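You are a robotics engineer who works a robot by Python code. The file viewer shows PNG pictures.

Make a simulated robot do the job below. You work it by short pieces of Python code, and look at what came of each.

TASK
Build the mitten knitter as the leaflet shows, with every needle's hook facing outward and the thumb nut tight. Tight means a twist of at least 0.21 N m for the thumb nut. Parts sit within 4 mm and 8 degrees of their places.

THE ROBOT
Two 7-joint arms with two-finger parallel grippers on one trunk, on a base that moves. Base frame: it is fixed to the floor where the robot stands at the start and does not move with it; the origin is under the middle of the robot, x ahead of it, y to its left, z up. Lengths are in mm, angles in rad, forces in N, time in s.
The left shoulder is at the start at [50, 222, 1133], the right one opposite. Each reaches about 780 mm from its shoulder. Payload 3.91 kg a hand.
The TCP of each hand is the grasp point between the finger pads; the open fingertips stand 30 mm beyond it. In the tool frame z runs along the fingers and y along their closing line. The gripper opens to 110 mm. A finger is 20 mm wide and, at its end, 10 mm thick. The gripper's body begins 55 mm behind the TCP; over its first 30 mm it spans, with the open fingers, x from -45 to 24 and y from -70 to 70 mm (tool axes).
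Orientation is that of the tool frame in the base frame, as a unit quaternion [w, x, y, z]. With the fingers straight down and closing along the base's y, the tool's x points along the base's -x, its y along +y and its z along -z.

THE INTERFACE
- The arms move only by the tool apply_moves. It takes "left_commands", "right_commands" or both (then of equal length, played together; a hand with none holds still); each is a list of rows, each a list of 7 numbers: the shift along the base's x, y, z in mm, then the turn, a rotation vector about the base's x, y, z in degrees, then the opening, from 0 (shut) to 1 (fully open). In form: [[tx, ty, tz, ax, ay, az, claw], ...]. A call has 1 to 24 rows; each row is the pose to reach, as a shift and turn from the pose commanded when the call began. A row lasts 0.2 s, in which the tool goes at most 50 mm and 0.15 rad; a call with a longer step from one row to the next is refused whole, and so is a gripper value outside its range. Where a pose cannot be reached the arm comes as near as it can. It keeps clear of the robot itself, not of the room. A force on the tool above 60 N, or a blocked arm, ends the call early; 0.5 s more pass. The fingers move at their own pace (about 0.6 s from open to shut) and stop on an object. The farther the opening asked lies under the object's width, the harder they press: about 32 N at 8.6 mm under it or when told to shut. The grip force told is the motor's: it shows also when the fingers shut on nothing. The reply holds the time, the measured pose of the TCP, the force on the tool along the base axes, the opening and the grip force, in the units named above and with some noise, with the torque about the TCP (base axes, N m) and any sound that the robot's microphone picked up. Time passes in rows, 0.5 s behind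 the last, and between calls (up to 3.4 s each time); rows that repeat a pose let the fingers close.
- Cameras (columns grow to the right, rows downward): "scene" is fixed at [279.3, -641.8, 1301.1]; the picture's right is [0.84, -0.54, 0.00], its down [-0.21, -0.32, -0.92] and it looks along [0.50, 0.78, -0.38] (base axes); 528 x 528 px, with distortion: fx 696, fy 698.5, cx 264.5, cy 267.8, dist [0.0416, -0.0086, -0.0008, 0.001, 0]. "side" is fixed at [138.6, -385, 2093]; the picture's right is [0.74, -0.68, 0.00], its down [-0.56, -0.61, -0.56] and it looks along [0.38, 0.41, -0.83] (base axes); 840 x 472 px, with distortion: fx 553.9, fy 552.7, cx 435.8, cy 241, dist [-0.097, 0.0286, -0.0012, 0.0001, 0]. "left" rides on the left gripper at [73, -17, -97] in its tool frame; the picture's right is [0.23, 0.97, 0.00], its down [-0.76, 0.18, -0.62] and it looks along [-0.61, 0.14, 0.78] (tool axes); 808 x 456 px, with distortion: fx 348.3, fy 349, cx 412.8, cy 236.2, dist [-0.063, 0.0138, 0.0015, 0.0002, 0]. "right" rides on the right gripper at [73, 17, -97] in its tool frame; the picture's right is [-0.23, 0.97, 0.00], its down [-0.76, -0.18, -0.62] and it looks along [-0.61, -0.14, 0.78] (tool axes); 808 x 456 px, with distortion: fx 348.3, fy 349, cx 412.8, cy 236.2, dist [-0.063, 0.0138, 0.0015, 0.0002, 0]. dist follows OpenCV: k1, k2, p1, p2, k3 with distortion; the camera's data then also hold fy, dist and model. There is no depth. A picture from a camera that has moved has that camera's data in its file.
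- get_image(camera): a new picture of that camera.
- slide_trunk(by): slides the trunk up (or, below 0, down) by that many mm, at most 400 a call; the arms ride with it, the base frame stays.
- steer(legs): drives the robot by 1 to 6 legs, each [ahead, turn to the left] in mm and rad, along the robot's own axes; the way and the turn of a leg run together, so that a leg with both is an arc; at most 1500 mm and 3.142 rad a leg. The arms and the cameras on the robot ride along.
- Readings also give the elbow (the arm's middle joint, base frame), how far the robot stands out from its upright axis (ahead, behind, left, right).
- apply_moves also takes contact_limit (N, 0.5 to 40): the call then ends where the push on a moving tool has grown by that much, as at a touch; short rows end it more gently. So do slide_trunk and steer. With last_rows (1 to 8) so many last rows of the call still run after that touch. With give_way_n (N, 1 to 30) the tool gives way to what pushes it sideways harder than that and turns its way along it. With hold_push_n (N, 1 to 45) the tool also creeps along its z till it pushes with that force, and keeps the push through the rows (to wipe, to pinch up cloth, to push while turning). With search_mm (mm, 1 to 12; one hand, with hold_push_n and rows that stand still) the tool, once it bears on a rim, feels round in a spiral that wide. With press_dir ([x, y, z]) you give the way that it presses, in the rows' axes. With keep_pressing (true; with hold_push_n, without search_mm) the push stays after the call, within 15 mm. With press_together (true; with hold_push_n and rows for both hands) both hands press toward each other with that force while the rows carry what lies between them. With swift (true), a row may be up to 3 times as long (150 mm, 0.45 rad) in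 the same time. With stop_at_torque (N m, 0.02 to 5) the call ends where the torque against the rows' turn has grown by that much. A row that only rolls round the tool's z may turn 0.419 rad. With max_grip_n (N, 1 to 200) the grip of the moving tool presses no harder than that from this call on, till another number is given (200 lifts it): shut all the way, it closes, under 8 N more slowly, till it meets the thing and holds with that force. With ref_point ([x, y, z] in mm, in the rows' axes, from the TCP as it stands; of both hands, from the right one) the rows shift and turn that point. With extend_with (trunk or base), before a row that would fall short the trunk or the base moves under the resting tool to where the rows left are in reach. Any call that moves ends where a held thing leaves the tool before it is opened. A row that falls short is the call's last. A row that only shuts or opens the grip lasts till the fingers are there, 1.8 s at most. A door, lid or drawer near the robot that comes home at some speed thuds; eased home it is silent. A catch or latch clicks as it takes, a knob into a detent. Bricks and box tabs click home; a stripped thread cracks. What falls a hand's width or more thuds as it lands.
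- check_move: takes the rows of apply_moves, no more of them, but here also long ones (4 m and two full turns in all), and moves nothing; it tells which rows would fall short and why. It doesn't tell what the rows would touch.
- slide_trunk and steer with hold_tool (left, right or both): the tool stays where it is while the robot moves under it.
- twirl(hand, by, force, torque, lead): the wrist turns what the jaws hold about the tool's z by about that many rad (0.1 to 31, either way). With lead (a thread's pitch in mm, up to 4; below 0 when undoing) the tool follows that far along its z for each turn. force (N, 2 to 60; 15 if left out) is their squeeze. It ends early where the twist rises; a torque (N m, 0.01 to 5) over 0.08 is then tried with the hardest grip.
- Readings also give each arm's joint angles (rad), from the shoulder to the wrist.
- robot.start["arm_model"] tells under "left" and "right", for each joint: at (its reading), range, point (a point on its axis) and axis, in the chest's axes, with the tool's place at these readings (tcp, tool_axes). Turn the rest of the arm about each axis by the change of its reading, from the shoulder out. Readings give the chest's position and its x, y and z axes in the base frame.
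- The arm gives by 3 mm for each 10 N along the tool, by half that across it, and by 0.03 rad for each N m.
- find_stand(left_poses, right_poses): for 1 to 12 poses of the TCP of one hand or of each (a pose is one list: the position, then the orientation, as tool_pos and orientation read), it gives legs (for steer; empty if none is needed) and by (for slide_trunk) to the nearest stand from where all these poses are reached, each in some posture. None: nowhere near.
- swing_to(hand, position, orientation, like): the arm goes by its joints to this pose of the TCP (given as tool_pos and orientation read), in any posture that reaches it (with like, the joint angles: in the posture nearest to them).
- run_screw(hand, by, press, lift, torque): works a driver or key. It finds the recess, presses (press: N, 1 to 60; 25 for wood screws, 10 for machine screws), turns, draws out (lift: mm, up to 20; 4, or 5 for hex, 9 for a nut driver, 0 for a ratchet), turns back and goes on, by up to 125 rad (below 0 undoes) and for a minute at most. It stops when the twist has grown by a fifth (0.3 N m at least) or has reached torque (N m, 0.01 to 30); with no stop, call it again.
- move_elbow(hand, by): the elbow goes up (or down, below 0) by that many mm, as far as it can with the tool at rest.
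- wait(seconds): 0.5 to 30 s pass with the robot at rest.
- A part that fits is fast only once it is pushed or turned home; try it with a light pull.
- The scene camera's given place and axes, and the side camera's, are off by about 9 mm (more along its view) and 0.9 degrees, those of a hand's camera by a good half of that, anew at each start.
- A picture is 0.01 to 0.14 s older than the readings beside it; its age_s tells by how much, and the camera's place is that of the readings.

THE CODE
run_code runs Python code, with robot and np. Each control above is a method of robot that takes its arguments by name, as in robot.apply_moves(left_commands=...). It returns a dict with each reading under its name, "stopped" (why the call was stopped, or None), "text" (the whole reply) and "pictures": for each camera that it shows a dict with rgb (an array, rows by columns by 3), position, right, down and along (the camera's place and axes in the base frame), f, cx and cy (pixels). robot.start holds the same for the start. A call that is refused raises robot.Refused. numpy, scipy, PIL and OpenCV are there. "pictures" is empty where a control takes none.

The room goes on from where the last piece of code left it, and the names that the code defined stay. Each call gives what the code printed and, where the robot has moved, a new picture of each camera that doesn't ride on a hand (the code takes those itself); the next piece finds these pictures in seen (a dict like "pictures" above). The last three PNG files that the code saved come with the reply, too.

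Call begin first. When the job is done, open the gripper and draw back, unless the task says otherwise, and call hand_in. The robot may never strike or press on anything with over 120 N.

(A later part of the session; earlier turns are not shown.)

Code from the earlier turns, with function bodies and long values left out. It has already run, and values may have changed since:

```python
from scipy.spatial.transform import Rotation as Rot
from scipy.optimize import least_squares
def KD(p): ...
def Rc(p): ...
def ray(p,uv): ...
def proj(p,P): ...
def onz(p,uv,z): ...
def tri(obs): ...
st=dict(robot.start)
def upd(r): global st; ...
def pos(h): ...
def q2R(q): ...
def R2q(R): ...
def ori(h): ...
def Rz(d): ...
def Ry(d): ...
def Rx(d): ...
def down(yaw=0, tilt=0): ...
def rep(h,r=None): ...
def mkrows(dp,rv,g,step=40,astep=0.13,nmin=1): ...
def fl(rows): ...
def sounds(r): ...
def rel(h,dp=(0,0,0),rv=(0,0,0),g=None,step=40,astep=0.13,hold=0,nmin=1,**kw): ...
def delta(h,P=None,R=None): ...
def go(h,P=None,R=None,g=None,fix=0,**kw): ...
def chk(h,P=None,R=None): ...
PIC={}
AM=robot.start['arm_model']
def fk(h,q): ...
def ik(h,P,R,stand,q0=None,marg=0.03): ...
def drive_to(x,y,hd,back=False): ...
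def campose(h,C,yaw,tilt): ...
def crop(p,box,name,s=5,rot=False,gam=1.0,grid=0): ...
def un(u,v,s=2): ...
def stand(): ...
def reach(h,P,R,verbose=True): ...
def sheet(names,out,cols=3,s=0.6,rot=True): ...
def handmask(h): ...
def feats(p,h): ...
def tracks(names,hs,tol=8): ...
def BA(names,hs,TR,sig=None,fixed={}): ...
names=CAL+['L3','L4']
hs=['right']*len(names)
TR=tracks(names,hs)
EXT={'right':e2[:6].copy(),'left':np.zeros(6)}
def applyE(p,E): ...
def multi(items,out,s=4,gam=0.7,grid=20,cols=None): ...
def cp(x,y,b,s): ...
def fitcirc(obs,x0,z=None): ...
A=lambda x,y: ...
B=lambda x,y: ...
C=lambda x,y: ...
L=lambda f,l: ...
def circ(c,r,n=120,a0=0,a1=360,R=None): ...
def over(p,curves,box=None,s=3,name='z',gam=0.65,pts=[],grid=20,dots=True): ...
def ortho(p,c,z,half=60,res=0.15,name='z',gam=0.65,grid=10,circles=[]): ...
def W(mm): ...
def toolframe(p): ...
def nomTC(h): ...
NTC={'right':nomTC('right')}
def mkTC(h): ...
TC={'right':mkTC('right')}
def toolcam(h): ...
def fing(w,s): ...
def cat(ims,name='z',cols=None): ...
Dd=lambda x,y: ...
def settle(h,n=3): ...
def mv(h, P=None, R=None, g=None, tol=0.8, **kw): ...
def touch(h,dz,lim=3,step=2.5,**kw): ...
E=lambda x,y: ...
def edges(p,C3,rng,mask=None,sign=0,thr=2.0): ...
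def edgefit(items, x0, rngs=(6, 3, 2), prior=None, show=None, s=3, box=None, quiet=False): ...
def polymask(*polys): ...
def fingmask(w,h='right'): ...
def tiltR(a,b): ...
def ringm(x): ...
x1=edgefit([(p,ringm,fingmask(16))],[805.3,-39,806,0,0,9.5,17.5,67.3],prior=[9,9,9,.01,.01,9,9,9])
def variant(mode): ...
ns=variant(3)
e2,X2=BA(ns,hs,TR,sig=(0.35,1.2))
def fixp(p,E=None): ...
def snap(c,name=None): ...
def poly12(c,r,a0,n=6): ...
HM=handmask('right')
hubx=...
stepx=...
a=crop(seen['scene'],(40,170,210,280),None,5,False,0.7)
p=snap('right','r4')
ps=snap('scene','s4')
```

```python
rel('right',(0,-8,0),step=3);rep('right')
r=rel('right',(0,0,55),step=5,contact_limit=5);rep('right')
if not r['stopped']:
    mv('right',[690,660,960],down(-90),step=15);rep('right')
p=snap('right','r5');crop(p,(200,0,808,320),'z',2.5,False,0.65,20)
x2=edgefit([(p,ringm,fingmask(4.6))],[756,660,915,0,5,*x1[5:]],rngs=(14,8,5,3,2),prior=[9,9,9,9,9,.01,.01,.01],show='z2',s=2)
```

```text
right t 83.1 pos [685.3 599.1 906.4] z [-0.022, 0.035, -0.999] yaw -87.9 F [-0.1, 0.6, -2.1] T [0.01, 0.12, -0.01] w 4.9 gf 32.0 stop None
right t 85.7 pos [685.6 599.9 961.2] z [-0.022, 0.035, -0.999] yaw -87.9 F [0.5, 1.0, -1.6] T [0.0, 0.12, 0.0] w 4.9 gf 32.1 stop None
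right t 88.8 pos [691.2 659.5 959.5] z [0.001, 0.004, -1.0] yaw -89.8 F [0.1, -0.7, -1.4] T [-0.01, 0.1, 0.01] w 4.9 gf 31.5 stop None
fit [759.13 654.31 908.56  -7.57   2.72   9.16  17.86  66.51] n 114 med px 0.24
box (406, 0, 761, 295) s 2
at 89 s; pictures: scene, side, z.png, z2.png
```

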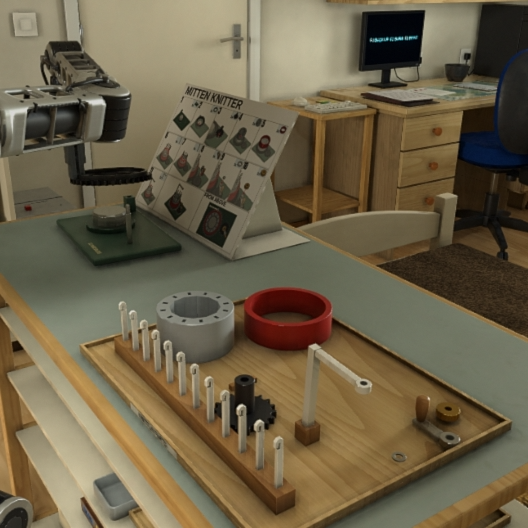

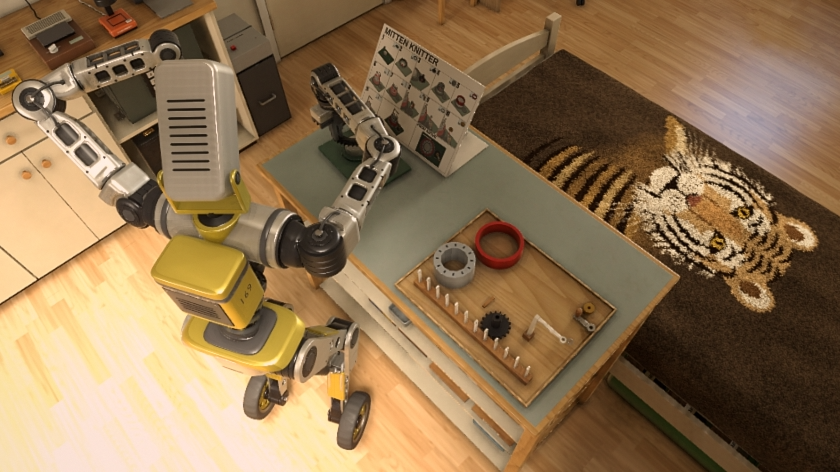

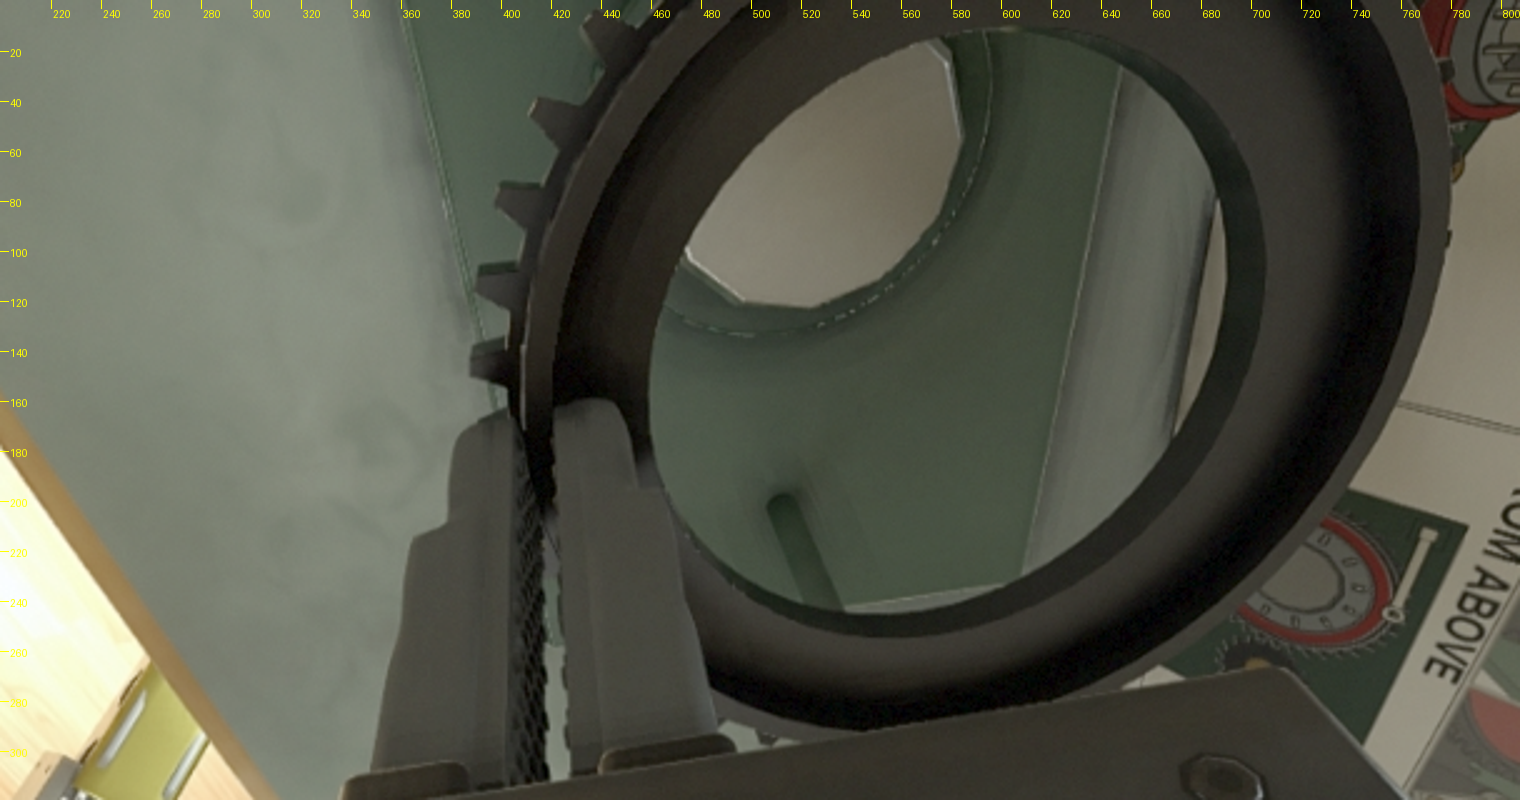

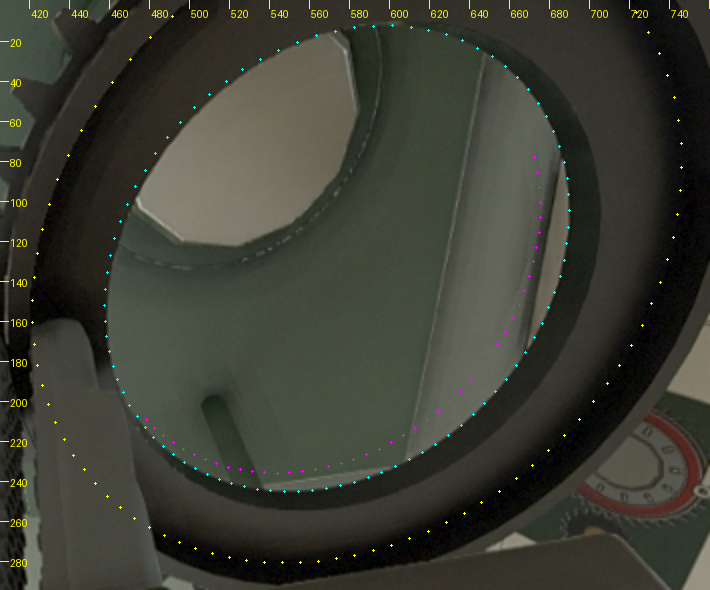

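```python
from scipy.spatial import cKDTree
def ptfit(p,sets,f,x0,prior):
    # sets: list of pixel lists, f(x): list of dense closed curves in the same order
    x0=np.array(x0,float)
    def res(x):
        out=[]
        for q,c in zip(sets,f(x)):
            uv=proj(p,c);q=np.array(q);i=np.clip(cKDTree(uv).query(q)[1],1,len(uv)-2);t=uv[i+1]-uv[i-1];t/=np.linalg.norm(t,axis=1)[:,None]
            d=q-uv[i];out.append(d[:,0]*t[:,1]-d[:,1]*t[:,0])
        return np.concatenate(out+[(x-x0)/np.array(prior)])
    s=least_squares(res,x0,diff_step=None);print('ptfit',s.x,'rms',np.std(s.fun).round(2));return s.x
def ringd(x):
    R=tiltR(x[3],x[4]);c=x[:3];up=R.apply([0,0,1])
    return [circ(c+up*x[5],50.6,720,R=R),circ(c,50.6,720,R=R),circ(c+up*x[6],x[7],720,R=R)]
cq=lambda l,b,s:[cp(x,y,b,s) for x,y in l]
p=PIC['r5']
x2=ptfit(p,[cq([(650,380),(668,240),(720,160),(800,88),(900,42),(1000,28),(1130,50),(1230,140),(1266,270),(1230,440),(1130,555),(1000,622),(880,638),(760,605),(680,520)],(200,0),2.5),cq([(1180,125),(1226,260),(1190,410),(1100,520),(990,595),(880,614),(780,598)],(200,0),2.5),cq([(555,400),(560,270),(610,130),(690,30),(1385,40),(1420,190),(1390,370),(1290,540),(1150,660),(1000,720),(880,731),(760,715)],(200,0),2.5)],ringd,[756,660,915,0,5,*x1[5:]],[99,99,99,99,99,.01,.01,.01])
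x2=edgefit([(p,ringm,fingmask(4.6))],x2,rngs=(3,2,2),prior=[9,9,9,9,9,.01,.01,.01],show='z2',s=2)
F=lambda x,y:(p,cp(x,y,(200,0),2.5))
print(fitcirc(L(F,[(988,35),(990,110),(965,195),(920,265),(850,312),(750,335),(680,318)]),[758,670,826,50],826.3))
print([onz(*F(*a),851) for a in [(946,62),(960,135),(936,218),(884,281),(815,308),(742,301),(690,259)]])
print('shaft foot',onz(*F(783,508),817.5),'FR',onz(*F(1020,579),817.5),onz(*F(1121,70),817.5))
```

```text
ptfit [758.69 656.53 916.74 -11.19   0.11   9.16  17.86  66.51] rms 1.64
fit [759.05 656.04 917.65  -8.03   2.17   9.16  17.86  66.51] n 159 med px 0.12
box (405, 0, 782, 307) s 2
(array([756.61, 674.79, 826.3 ,  49.66]), np.float64(0.35))
[array([785.31, 689.98, 851.  ]), array([788.91, 674.64, 851.  ]), array([784.24, 657.43, 851.  ]), array([772.3, 644.9, 851. ]), array([755.59, 641.72, 851.  ]), array([738.19, 647.39, 851.  ]), array([727.09, 660.29, 851.  ])]
shaft foot [750.78 560.73 817.5 ] FR [832.76 511.07 817.5 ] [841.7 672.6 817.5]
at 89 s; pictures: z2.png
```

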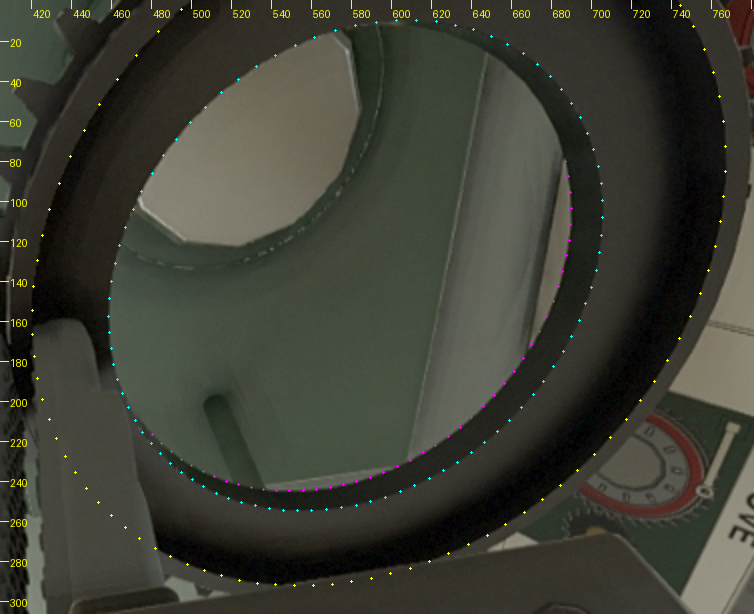

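```python
def inhand(p,c,R):
    t,Rt=toolframe(p);return Rt.inv().apply(np.array(c)-t),Rt.inv()*R
def tool_for(ih,c,R):
    Rt=R*ih[1].inv();return np.array(c,float)-Rt.apply(ih[0]),Rt
ih=inhand(p,x2[:3],tiltR(x2[3],x2[4]));print(ih[0])
hub=np.array([756.2,675.0]);hyaw=-3
P,R=tool_for(ih,[*hub,915],Rot.identity());print(P,chk('right',P,R))
mv('right',P,R,step=10,astep=0.05);rep('right')
P,R=tool_for(ih,[*hub,860],Rot.identity());print(P,chk('right',P,R))
go('right',P,R,step=5,contact_limit=3,hold=2);rep('right')
p=snap('right','r6')
def ring_now(p,ih):
    t,Rt=toolframe(p);rv=np.degrees((Rt*ih[1]).as_rotvec());return np.r_[t+Rt.apply(ih[0]),rv[:2],x1[5:]]
x2=edgefit([(p,ringm,fingmask(4.6))],ring_now(p,ih),rngs=(4,3,2),prior=[9,9,9,9,9,.01,.01,.01])
over(p,ringm(x2)+poly12([*hub,851],33.2,hyaw)+[circ([*hub,826.3],50)],(380,0,808,320),3)
```

```text
[-4.34 68.   42.35]
[686.63 673.38 954.92] every row is in reach
right t 91.5 pos [686.9 674.3 952.7] z [0.038, 0.14, -0.989] yaw -90.0 F [-0.9, -0.4, -0.7] T [-0.01, 0.11, 0.0] w 4.9 gf 32.2 stop None
[686.63 673.38 899.92] every row is in reach
right t 94.3 pos [687.4 672.7 900.1] z [0.039, 0.144, -0.989] yaw -90.0 F [0.0, -0.2, -1.2] T [0.0, 0.11, -0.03] w 4.9 gf 32.5 stop None
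fit [757.21 674.93 859.8    0.27  -0.09   9.16  17.86  66.51] n 158 med px 0.17
box (380, 0, 808, 320) s 3
at 94 s; pictures: scene, side, z.png
```

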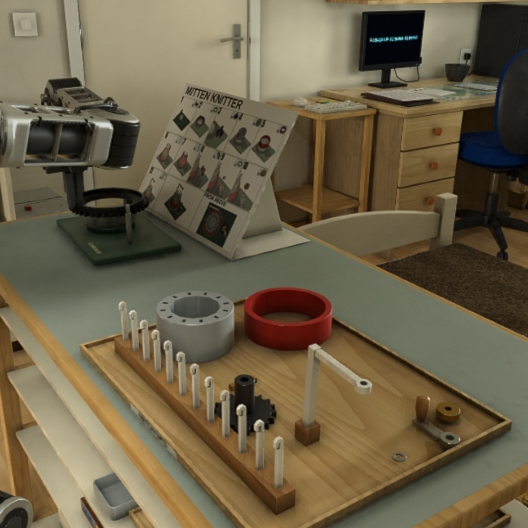

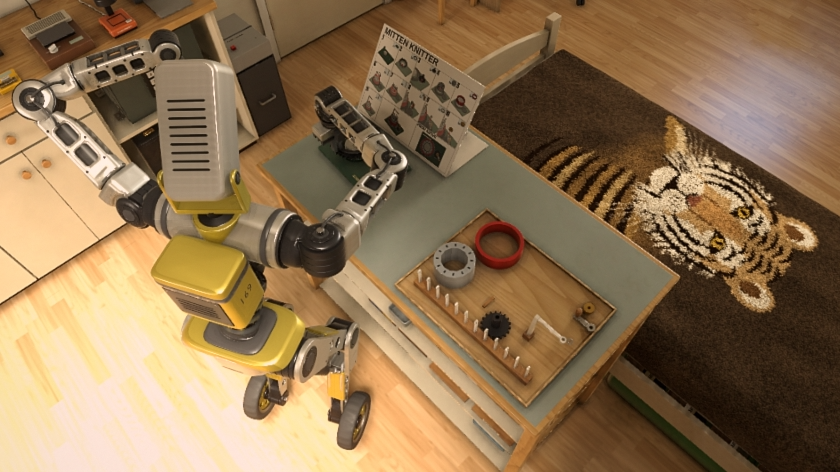

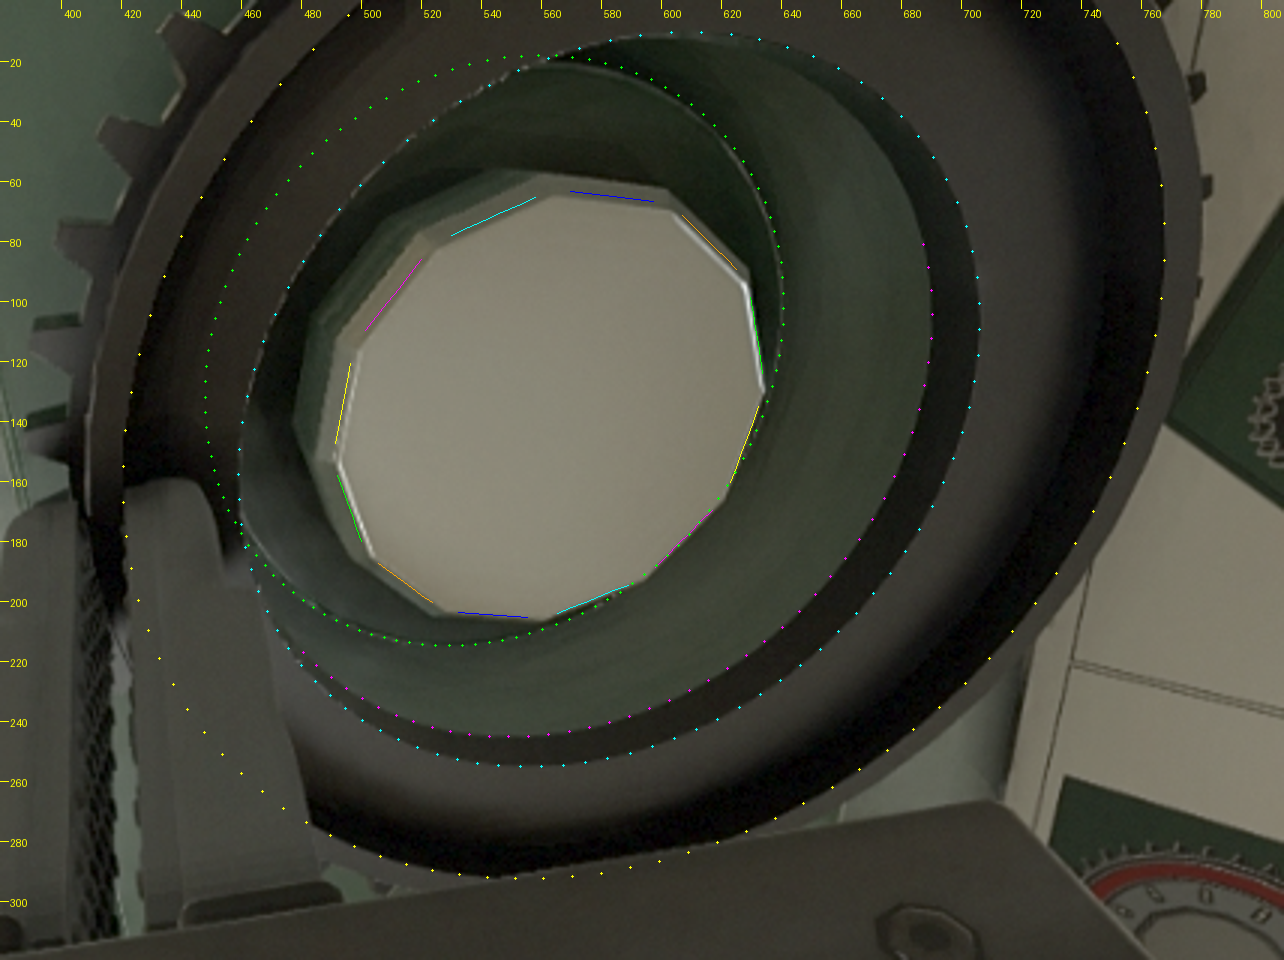

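```python
def hubfit(p,x0,m=None,**kw):
    return edgefit([(p,lambda x:poly12(x[:3],33.19,x[3]),m)],x0,rngs=(3,2,1.2),**kw)
hx=hubfit(p,[756.5,674.5,850,-3])
P,R=tool_for(ih,[hx[0],hx[1],hx[2]-24.7+5],Rot.identity());d=np.r_[hx[:2]-x2[:2],hx[2]-24.7+5-x2[2]];print(d)
rel('right',d,step=3,contact_limit=3,hold=2);rep('right')
p=snap('right','r7')
x2=edgefit([(p,ringm,fingmask(4.6))],ring_now(p,ih),rngs=(3,2),prior=[9,9,9,9,9,.01,.01,.01])
hx=hubfit(p,hx)
over(p,ringm(x2)+poly12(hx[:3],33.2,hx[3])+[circ(hx[:3]-[0,0,24.7],50)],(380,0,808,320),3)
```

```text
fit [756.92 673.98 849.76  -2.9 ] n 72 med px 0.13
[ -0.29  -0.95 -29.75]
right t 96.9 pos [685.5 670.6 870.4] z [0.036, 0.144, -0.989] yaw -90.0 F [-0.3, 1.5, -1.8] T [0.02, 0.1, -0.01] w 4.9 gf 32.2 stop None
fit [755.7  673.19 830.49   0.33   0.03   9.16  17.86  66.51] n 149 med px 0.22
fit [755.86 673.28 850.4   -2.93] n 72 med px 0.12
box (380, 0, 808, 320) s 3
at 97 s; pictures: scene, side, z.png
```

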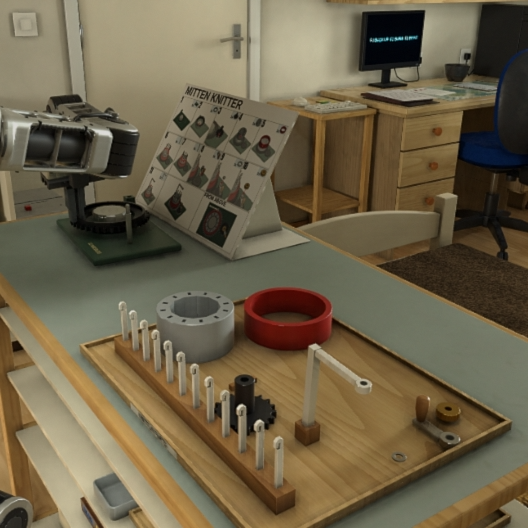

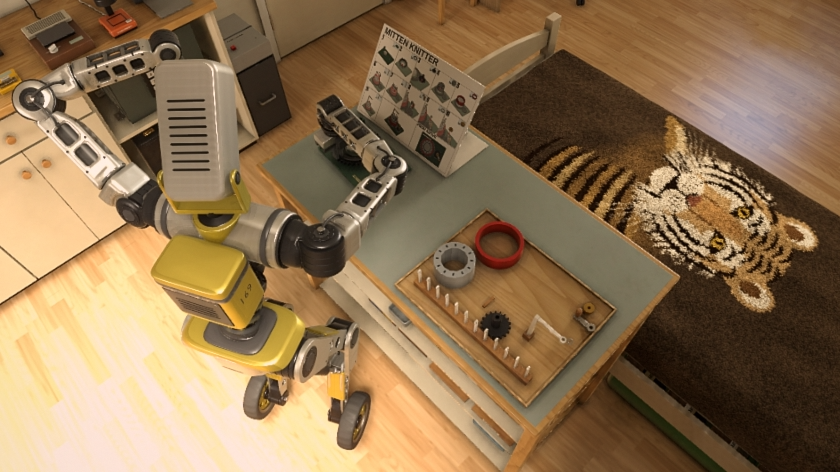

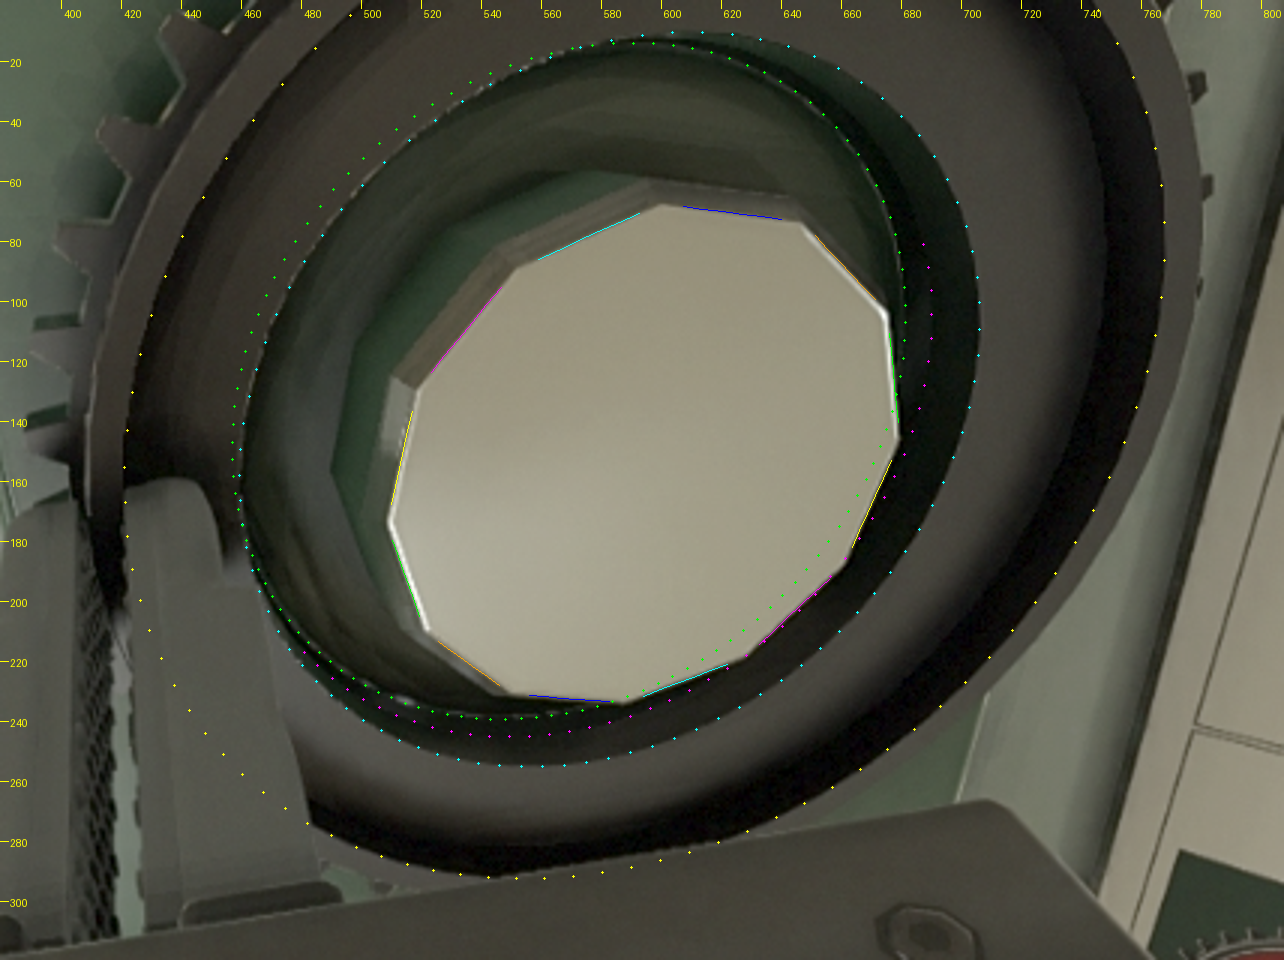

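```python
r=touch('right',-18,2.5,1.5);rep('right')
p=snap('right','r8')
x2=edgefit([(p,ringm,fingmask(4.6))],ring_now(p,ih),rngs=(3,2),prior=[9,9,9,9,9,.01,.01,.01])
hx=hubfit(p,hx)
over(p,ringm(x2)+poly12(hx[:3],33.2,hx[3])+[circ(hx[:3]-[0,0,24.7],50)],(380,0,808,320),2.5)
```

```text
>> stopped in row 12 (right hand): the force on the tool changed by as much as was asked; the commanded pose now lies on the row's line, as far along as the tool got
right t 99.9 pos [686.7 670.8 856.2] z [0.036, 0.144, -0.989] yaw -90.0 F [0.7, 0.3, 0.1] T [-0.03, 0.13, -0.01] w 4.9 gf 32.0 stop stopped in row 12 (right hand): the force on the tool changed by as much as was asked; the commanded pose now lies on the row's line, as far along as the tool got
fit [756.54 673.56 816.63   0.18   0.05   9.16  17.86  66.51] n 98 med px 0.14
fit [756.47 673.52 849.68  -2.97] n 68 med px 0.1
box (380, 0, 808, 320) s 2.5
at 100 s; pictures: scene, side, z.png
```

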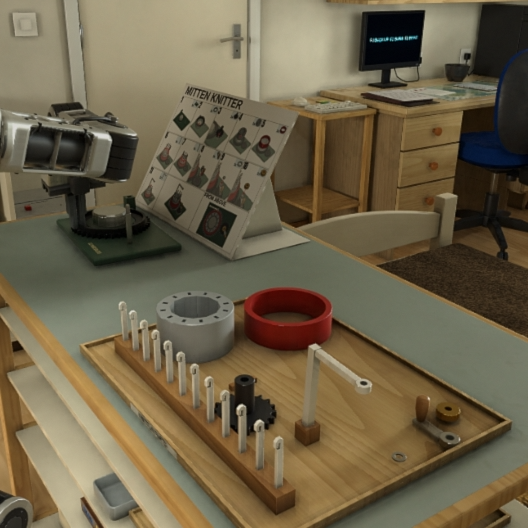

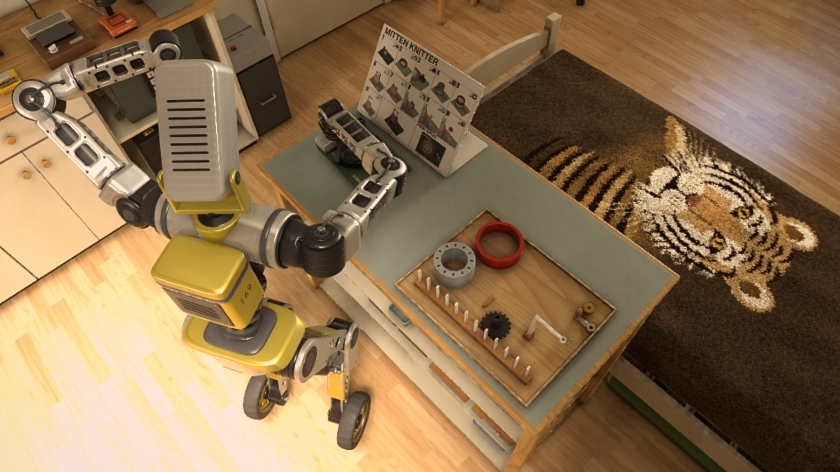

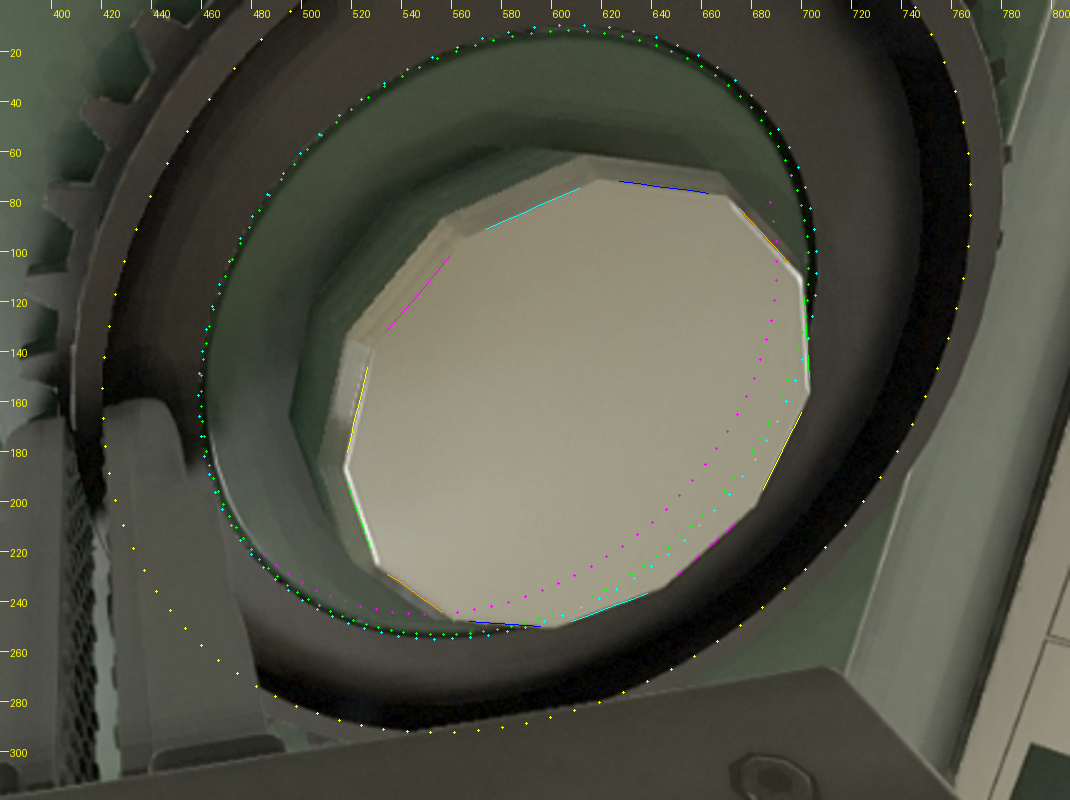

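```python
rel('right',g=W(13),hold=2);rep('right')
r=rel('right',(0,0,25),step=5,contact_limit=5);rep('right')
rel('right',(0,0,110),step=25)
go('right',[690,560,1010],down(-60),step=30,hold=2);rep('right')
p=snap('right','b1');crop(p,(200,0,808,320),'z',2,False,0.65,20)
rg=np.array(AM['right']['range'])
def test(stn,P,R,q0=None):
    best=None
    for j7 in (-2,0,2):
        q=list(q0 or [1.4,0.8,-1.4,1.4,-1.6,1.6,0]);q[6]=j7
        q,er=ik('right',P,R,stn,q,0.08)
        if best is None or er<best[1]:best=(q,er)
        if er<0.5:break
    return best
for stn in [(222,405,31,1130),(222,480,31,1130),(222,480,31,1200),(222,450,45,1130),(200,480,31,1130)]:
    print(stn,[round(test(stn,P,down(-90))[1],1) for P in [(580,200,895),(580,200,1000),(580,160,1000),(580,-180,895),(580,-180,1000),(790,662,945),(790,662,1010),(756,674,862),(765,90,870)]])
```

```text
right t 100.8 pos [686.7 670.8 856.2] z [0.036, 0.144, -0.989] yaw -90.0 F [-0.4, -0.2, 0.1] T [-0.03, 0.01, 0.0] w 12.8 gf 0.0 stop None
right t 102.3 pos [685.1 671.6 881.7] z [0.036, 0.144, -0.989] yaw -90.0 F [0.2, -0.6, -0.2] T [0.0, 0.01, -0.01] w 12.8 gf 0.0 stop None
right t 105.2 pos [ 690.5  557.4 1007.6] z [-0.004, 0.005, -1.0] yaw -60.2 F [-0.4, 0.1, -0.1] T [-0.03, 0.02, -0.01] w 12.8 gf 0.1 stop None
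(222, 405, 31, 1130) [np.float64(22.8), np.float64(20.4), np.float64(12.2), np.float64(0.0), np.float64(0.0), np.float64(1.2), np.float64(4.2), np.float64(0.0), np.float64(0.0)]
(222, 480, 31, 1130) [np.float64(3.7), np.float64(1.3), np.float64(0.0), np.float64(0.0), np.float64(0.0), np.float64(0.0), np.float64(0.0), np.float64(0.0), np.float64(0.0)]
(222, 480, 31, 1200) [np.float64(0.0), np.float64(6.6), np.float64(0.0), np.float64(0.0), np.float64(0.0), np.float64(0.0), np.float64(0.0), np.float64(0.0), np.float64(0.0)]
(222, 450, 45, 1130) [np.float64(20.2), np.float64(22.6), np.float64(39.8), np.float64(0.0), np.float64(0.0), np.float64(0.0), np.float64(0.0), np.float64(0.0), np.float64(0.0)]
(200, 480, 31, 1130) [np.float64(0.0), np.float64(0.0), np.float64(0.0), np.float64(0.0), np.float64(0.0), np.float64(0.0), np.float64(0.0), np.float64(0.0), np.float64(0.0)]
at 105 s; pictures: scene, side, z.png
```

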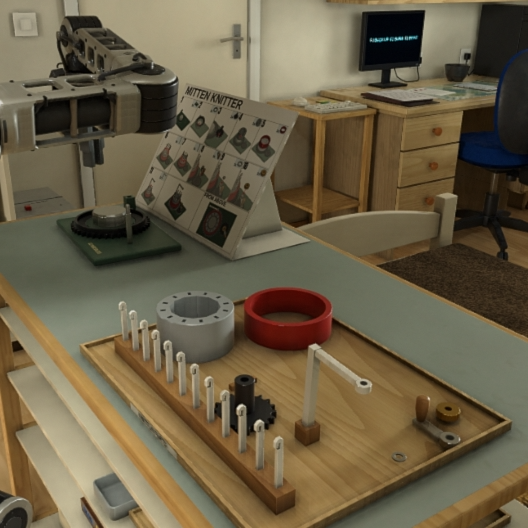

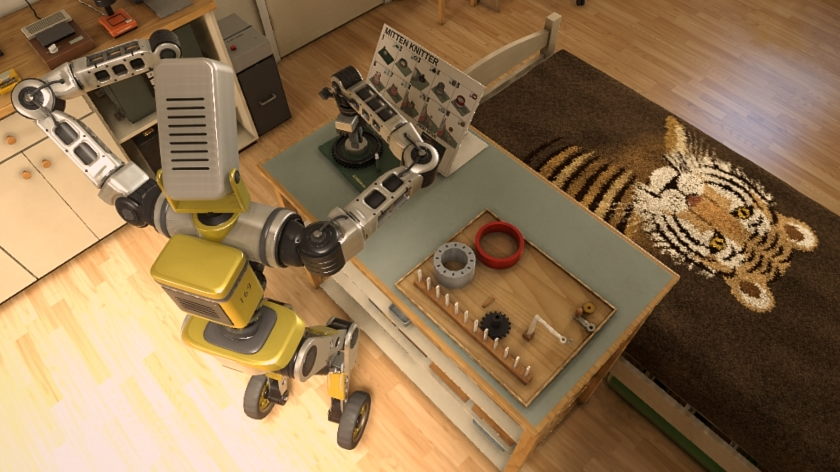

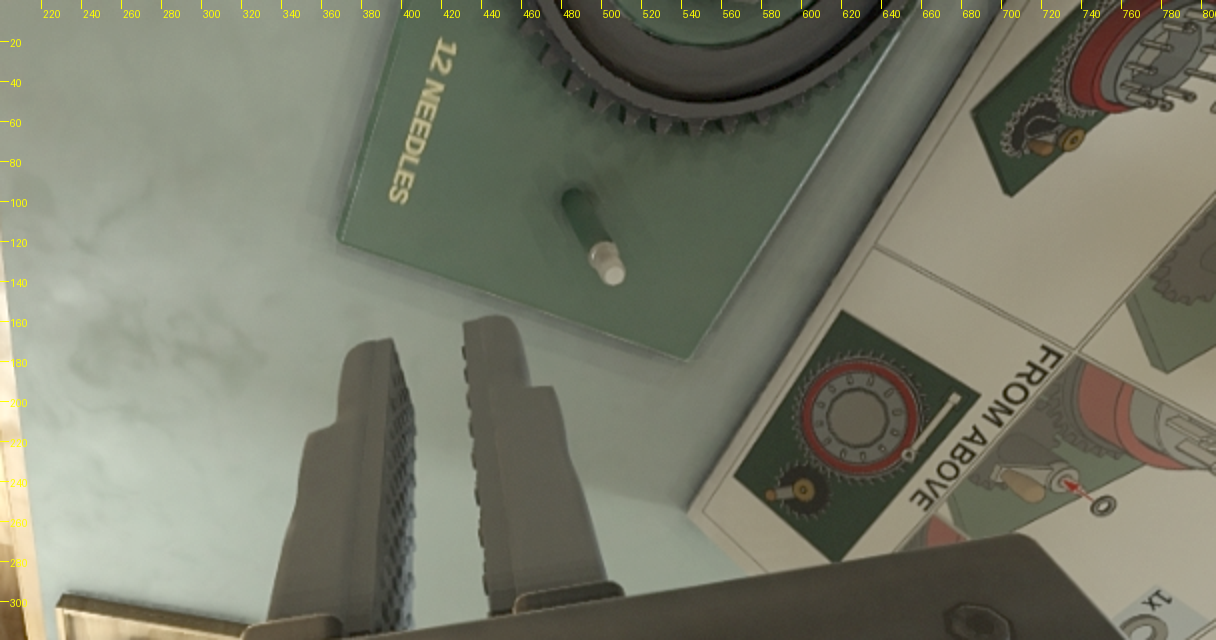

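```python
go('right',[640,500,1060],down(-60),hold=1)
r=upd(robot.steer(legs=[[-22,0],[0,1.028],[88,0],[0,-1.028]]));sounds(r);print(st['robot x, y, heading'],stand(),r['stopped']);rep('right');print(st['right_joint angles'])
```

```text
[205.3, 477.1, 0.555] (203.1, 480.9, np.float64(31.568088882124506), 1128.0) None
right t 113.2 pos [ 622.7  579.9 1062.5] z [0.001, -0.003, -1.0] yaw -59.8 F [1.0, 0.6, -0.1] T [-0.04, 0.01, 0.04] w 12.8 gf 0.1 stop None
[1.777, 0.658, -1.41, 1.827, -1.337, 1.806, -0.337]
at 113 s; pictures: scene, side
```

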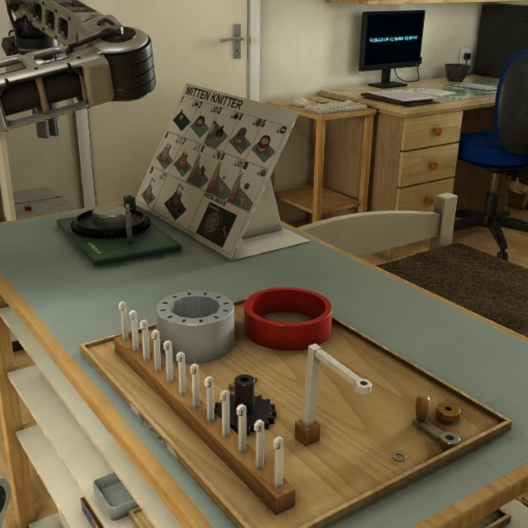

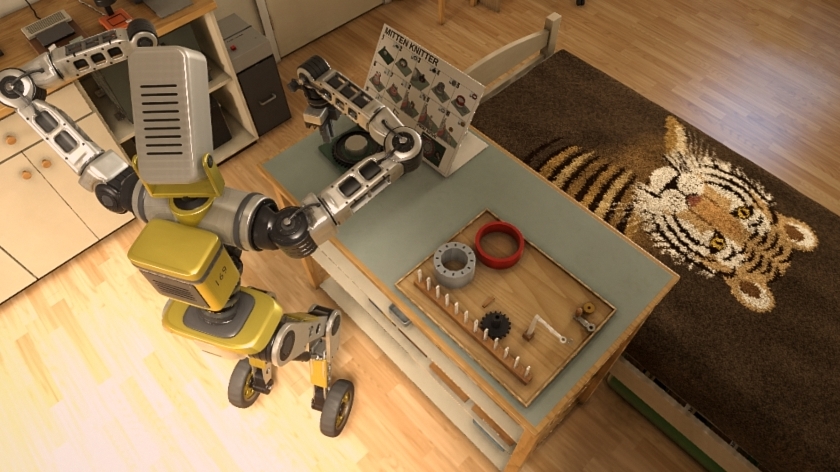

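```python
print(chk('right',[756,673.5,862],down(-18)))
mv('right',[752,670,950],down(-18),g=W(85),step=25);rep('right');print(st['right_joint angles'])
p=snap('right','b2');hx=edgefit([(p,lambda x:poly12(x[:3],33.19,x[3]),fingmask(85))],[756.4,673.5,850,-3],rngs=(8,5,3,2,1.2))
over(p,poly12(hx[:3],33.2,hx[3])+[circ(hx[:3]-[0,0,24.7],50)],(150,0,700,320),2.3)
```

```text
every row is in reach
right t 116.8 pos [751.6 668.7 950.1] z [0.002, -0.0, -1.0] yaw -18.2 F [0.2, -0.1, -0.2] T [0.01, 0.01, 0.02] w 85.3 gf 0.1 stop None
[1.569, 0.339, -1.52, 1.063, -1.599, 1.613, -1.548]
fit [755.97 674.47 850.08  -2.83] n 72 med px 0.17
box (150, 0, 700, 320) s 2.3
at 117 s; pictures: scene, side, z.png
```

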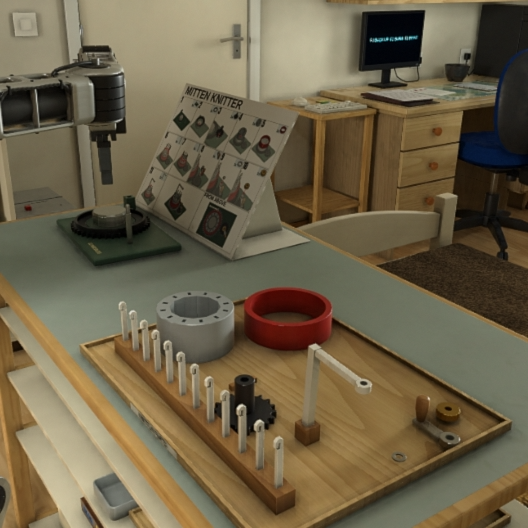

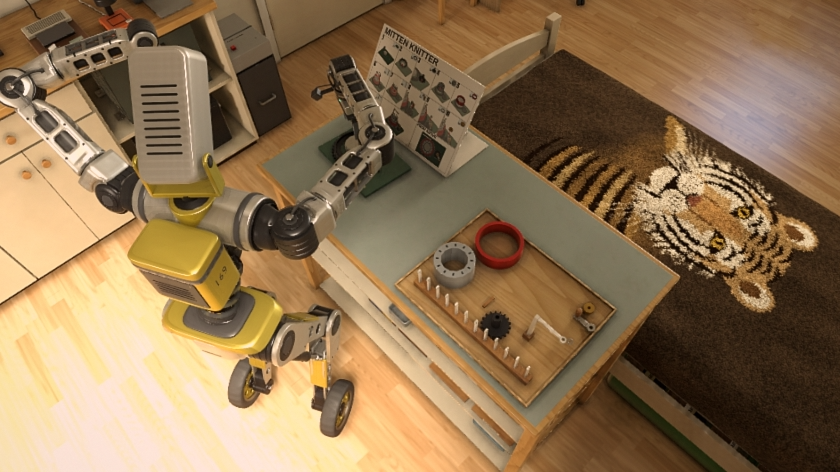

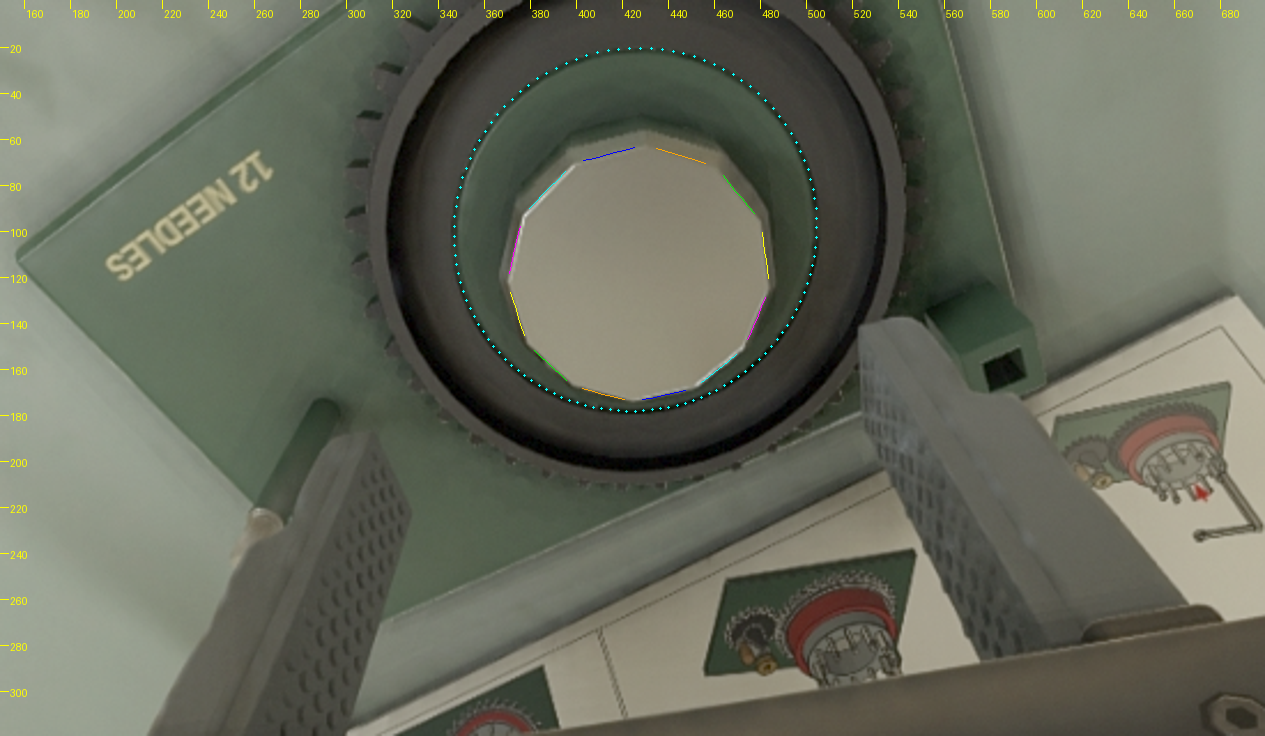

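```python
go('right',[756,674.3,900],down(-17.8),step=15,hold=2)
r=go('right',[756,674.3,861],step=5,contact_limit=4);rep('right')
if not r['stopped']:
    rel('right',g=0,hold=2);rep('right')
    for i in range(4):
        r=rel('right',(0.6,-11.5,0),rv=(0,0,0.005),step=3,contact_limit=35);rep('right')
        if r['stopped']:break
```

```text
right t 120.3 pos [756.6 673.2 860.8] z [-0.005, 0.005, -1.0] yaw -17.7 F [-1.0, 0.0, 0.0] T [-0.02, -0.02, -0.01] w 85.3 gf 0.1 stop None
right t 121.2 pos [756.  674.7 861.6] z [-0.005, 0.005, -1.0] yaw -17.7 F [2.3, 3.0, -0.5] T [-0.03, 0.02, -0.02] w 68.6 gf 31.8 stop None
right t 122.4 pos [753.6 669.8 860.9] z [-0.007, 0.009, -1.0] yaw -17.3 F [1.5, 15.9, -0.3] T [-0.04, -0.07, -0.23] w 68.8 gf 31.9 stop None
right t 123.5 pos [754.9 659.8 860.8] z [-0.007, 0.009, -1.0] yaw -17.0 F [0.0, 14.6, -0.1] T [-0.05, 0.01, -0.23] w 68.7 gf 31.9 stop None
right t 124.8 pos [755.9 644.8 860.4] z [-0.007, 0.007, -1.0] yaw -16.8 F [0.7, 16.0, -0.2] T [-0.2, 0.27, -0.25] w 68.7 gf 31.6 stop None
right t 126.0 pos [755.7 635.8 861.7] z [-0.005, 0.009, -1.0] yaw -16.7 F [-0.1, 14.0, 0.2] T [-0.05, 0.08, -0.07] w 68.7 gf 32.3 stop None
at 126 s; pictures: scene, side
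```

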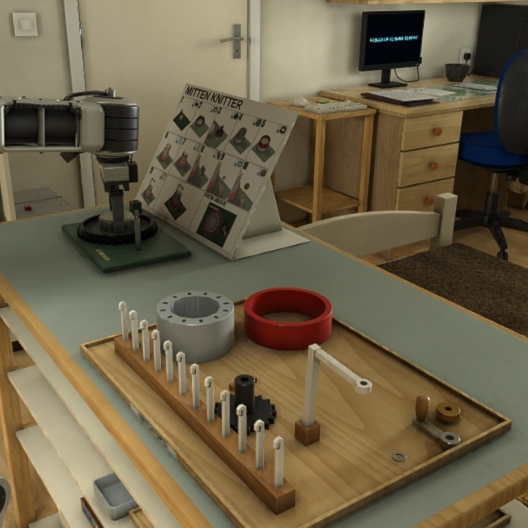

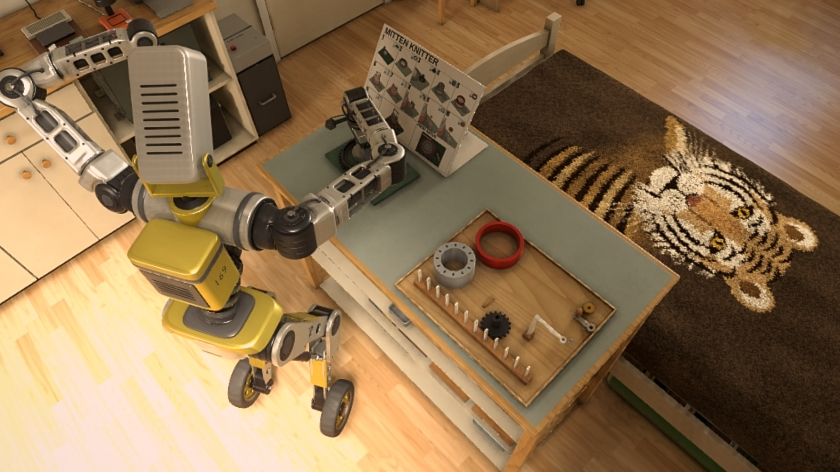

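```python
rel('right',(3,-5.5,0),step=2,contact_limit=35);rep('right')
rel('right',(-1,6,0),step=2,hold=1);rep('right')
rel('right',g=W(85),hold=2);rep('right')
rel('right',(0,0,30),step=6,contact_limit=4)
rel('right',(0,0,70),step=20)
mv('right',[770,590,970],down(-10),g=1,step=25);p=snap('right','b3')
mv('right',[745,560,970],down(-75),step=25);p=snap('right','b4')
mv('right',[790,555,960],down(-150),step=25);p=snap('right','b5');rep('right')
hx=edgefit([(PIC[n],lambda x:poly12(x[:3],33.19,x[3]),HM) for n in('b3','b5')],[757,630,850.5,-1.8],rngs=(8,5,3,2,1.2))
def basepts(hx):
    R=Rz(hx[3]+1.67);c=np.r_[hx[:2],0]
    return c+R.apply([755.4-758.6,516.7-630.3,0]),c+R.apply([830.34-758.6,706.16-630.3,0])
sh,so=basepts(hx);print(sh,so)
cat([over(PIC[n],poly12(hx[:3],33.2,hx[3])+[circ(sh+[0,0,894.4],3,20),circ(sh+[0,0,878.2],5,30),circ(sh+[0,0,817.5],5,30)],(200,0,700,300),1.6,None) for n in('b3','b4','b5')],'z',2)
```

```text
right t 127.0 pos [757.3 630.7 861.5] z [-0.009, 0.009, -1.0] yaw -16.7 F [-2.9, 18.2, 0.9] T [-0.9, 0.18, -0.29] w 68.7 gf 32.1 stop None
right t 128.1 pos [757.3 630.6 861.5] z [-0.009, 0.007, -1.0] yaw -16.7 F [-6.0, 3.4, -0.2] T [0.03, 0.2, -0.11] w 68.6 gf 32.1 stop None
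right t 129.5 pos [757.2 630.8 861.5] z [-0.009, 0.007, -1.0] yaw -16.7 F [0.1, -0.5, -0.5] T [0.01, -0.02, 0.01] w 84.3 gf 0.1 stop None
right t 142.3 pos [788.3 554.1 959.4] z [0.01, 0.001, -1.0] yaw -150.0 F [-0.9, -0.2, 0.8] T [0.0, -0.01, 0.01] w 109.8 gf 0.1 stop None
fit [756.85 631.13 850.7   -1.98] n 99 med px 0.19
[753.03 517.55   0.  ] [829.  706.6   0. ]
box (200, 0, 700, 300) s 1.6
box (200, 0, 700, 300) s 1.6
box (200, 0, 700, 300) s 1.6
at 142 s; pictures: scene, side, z.png
```

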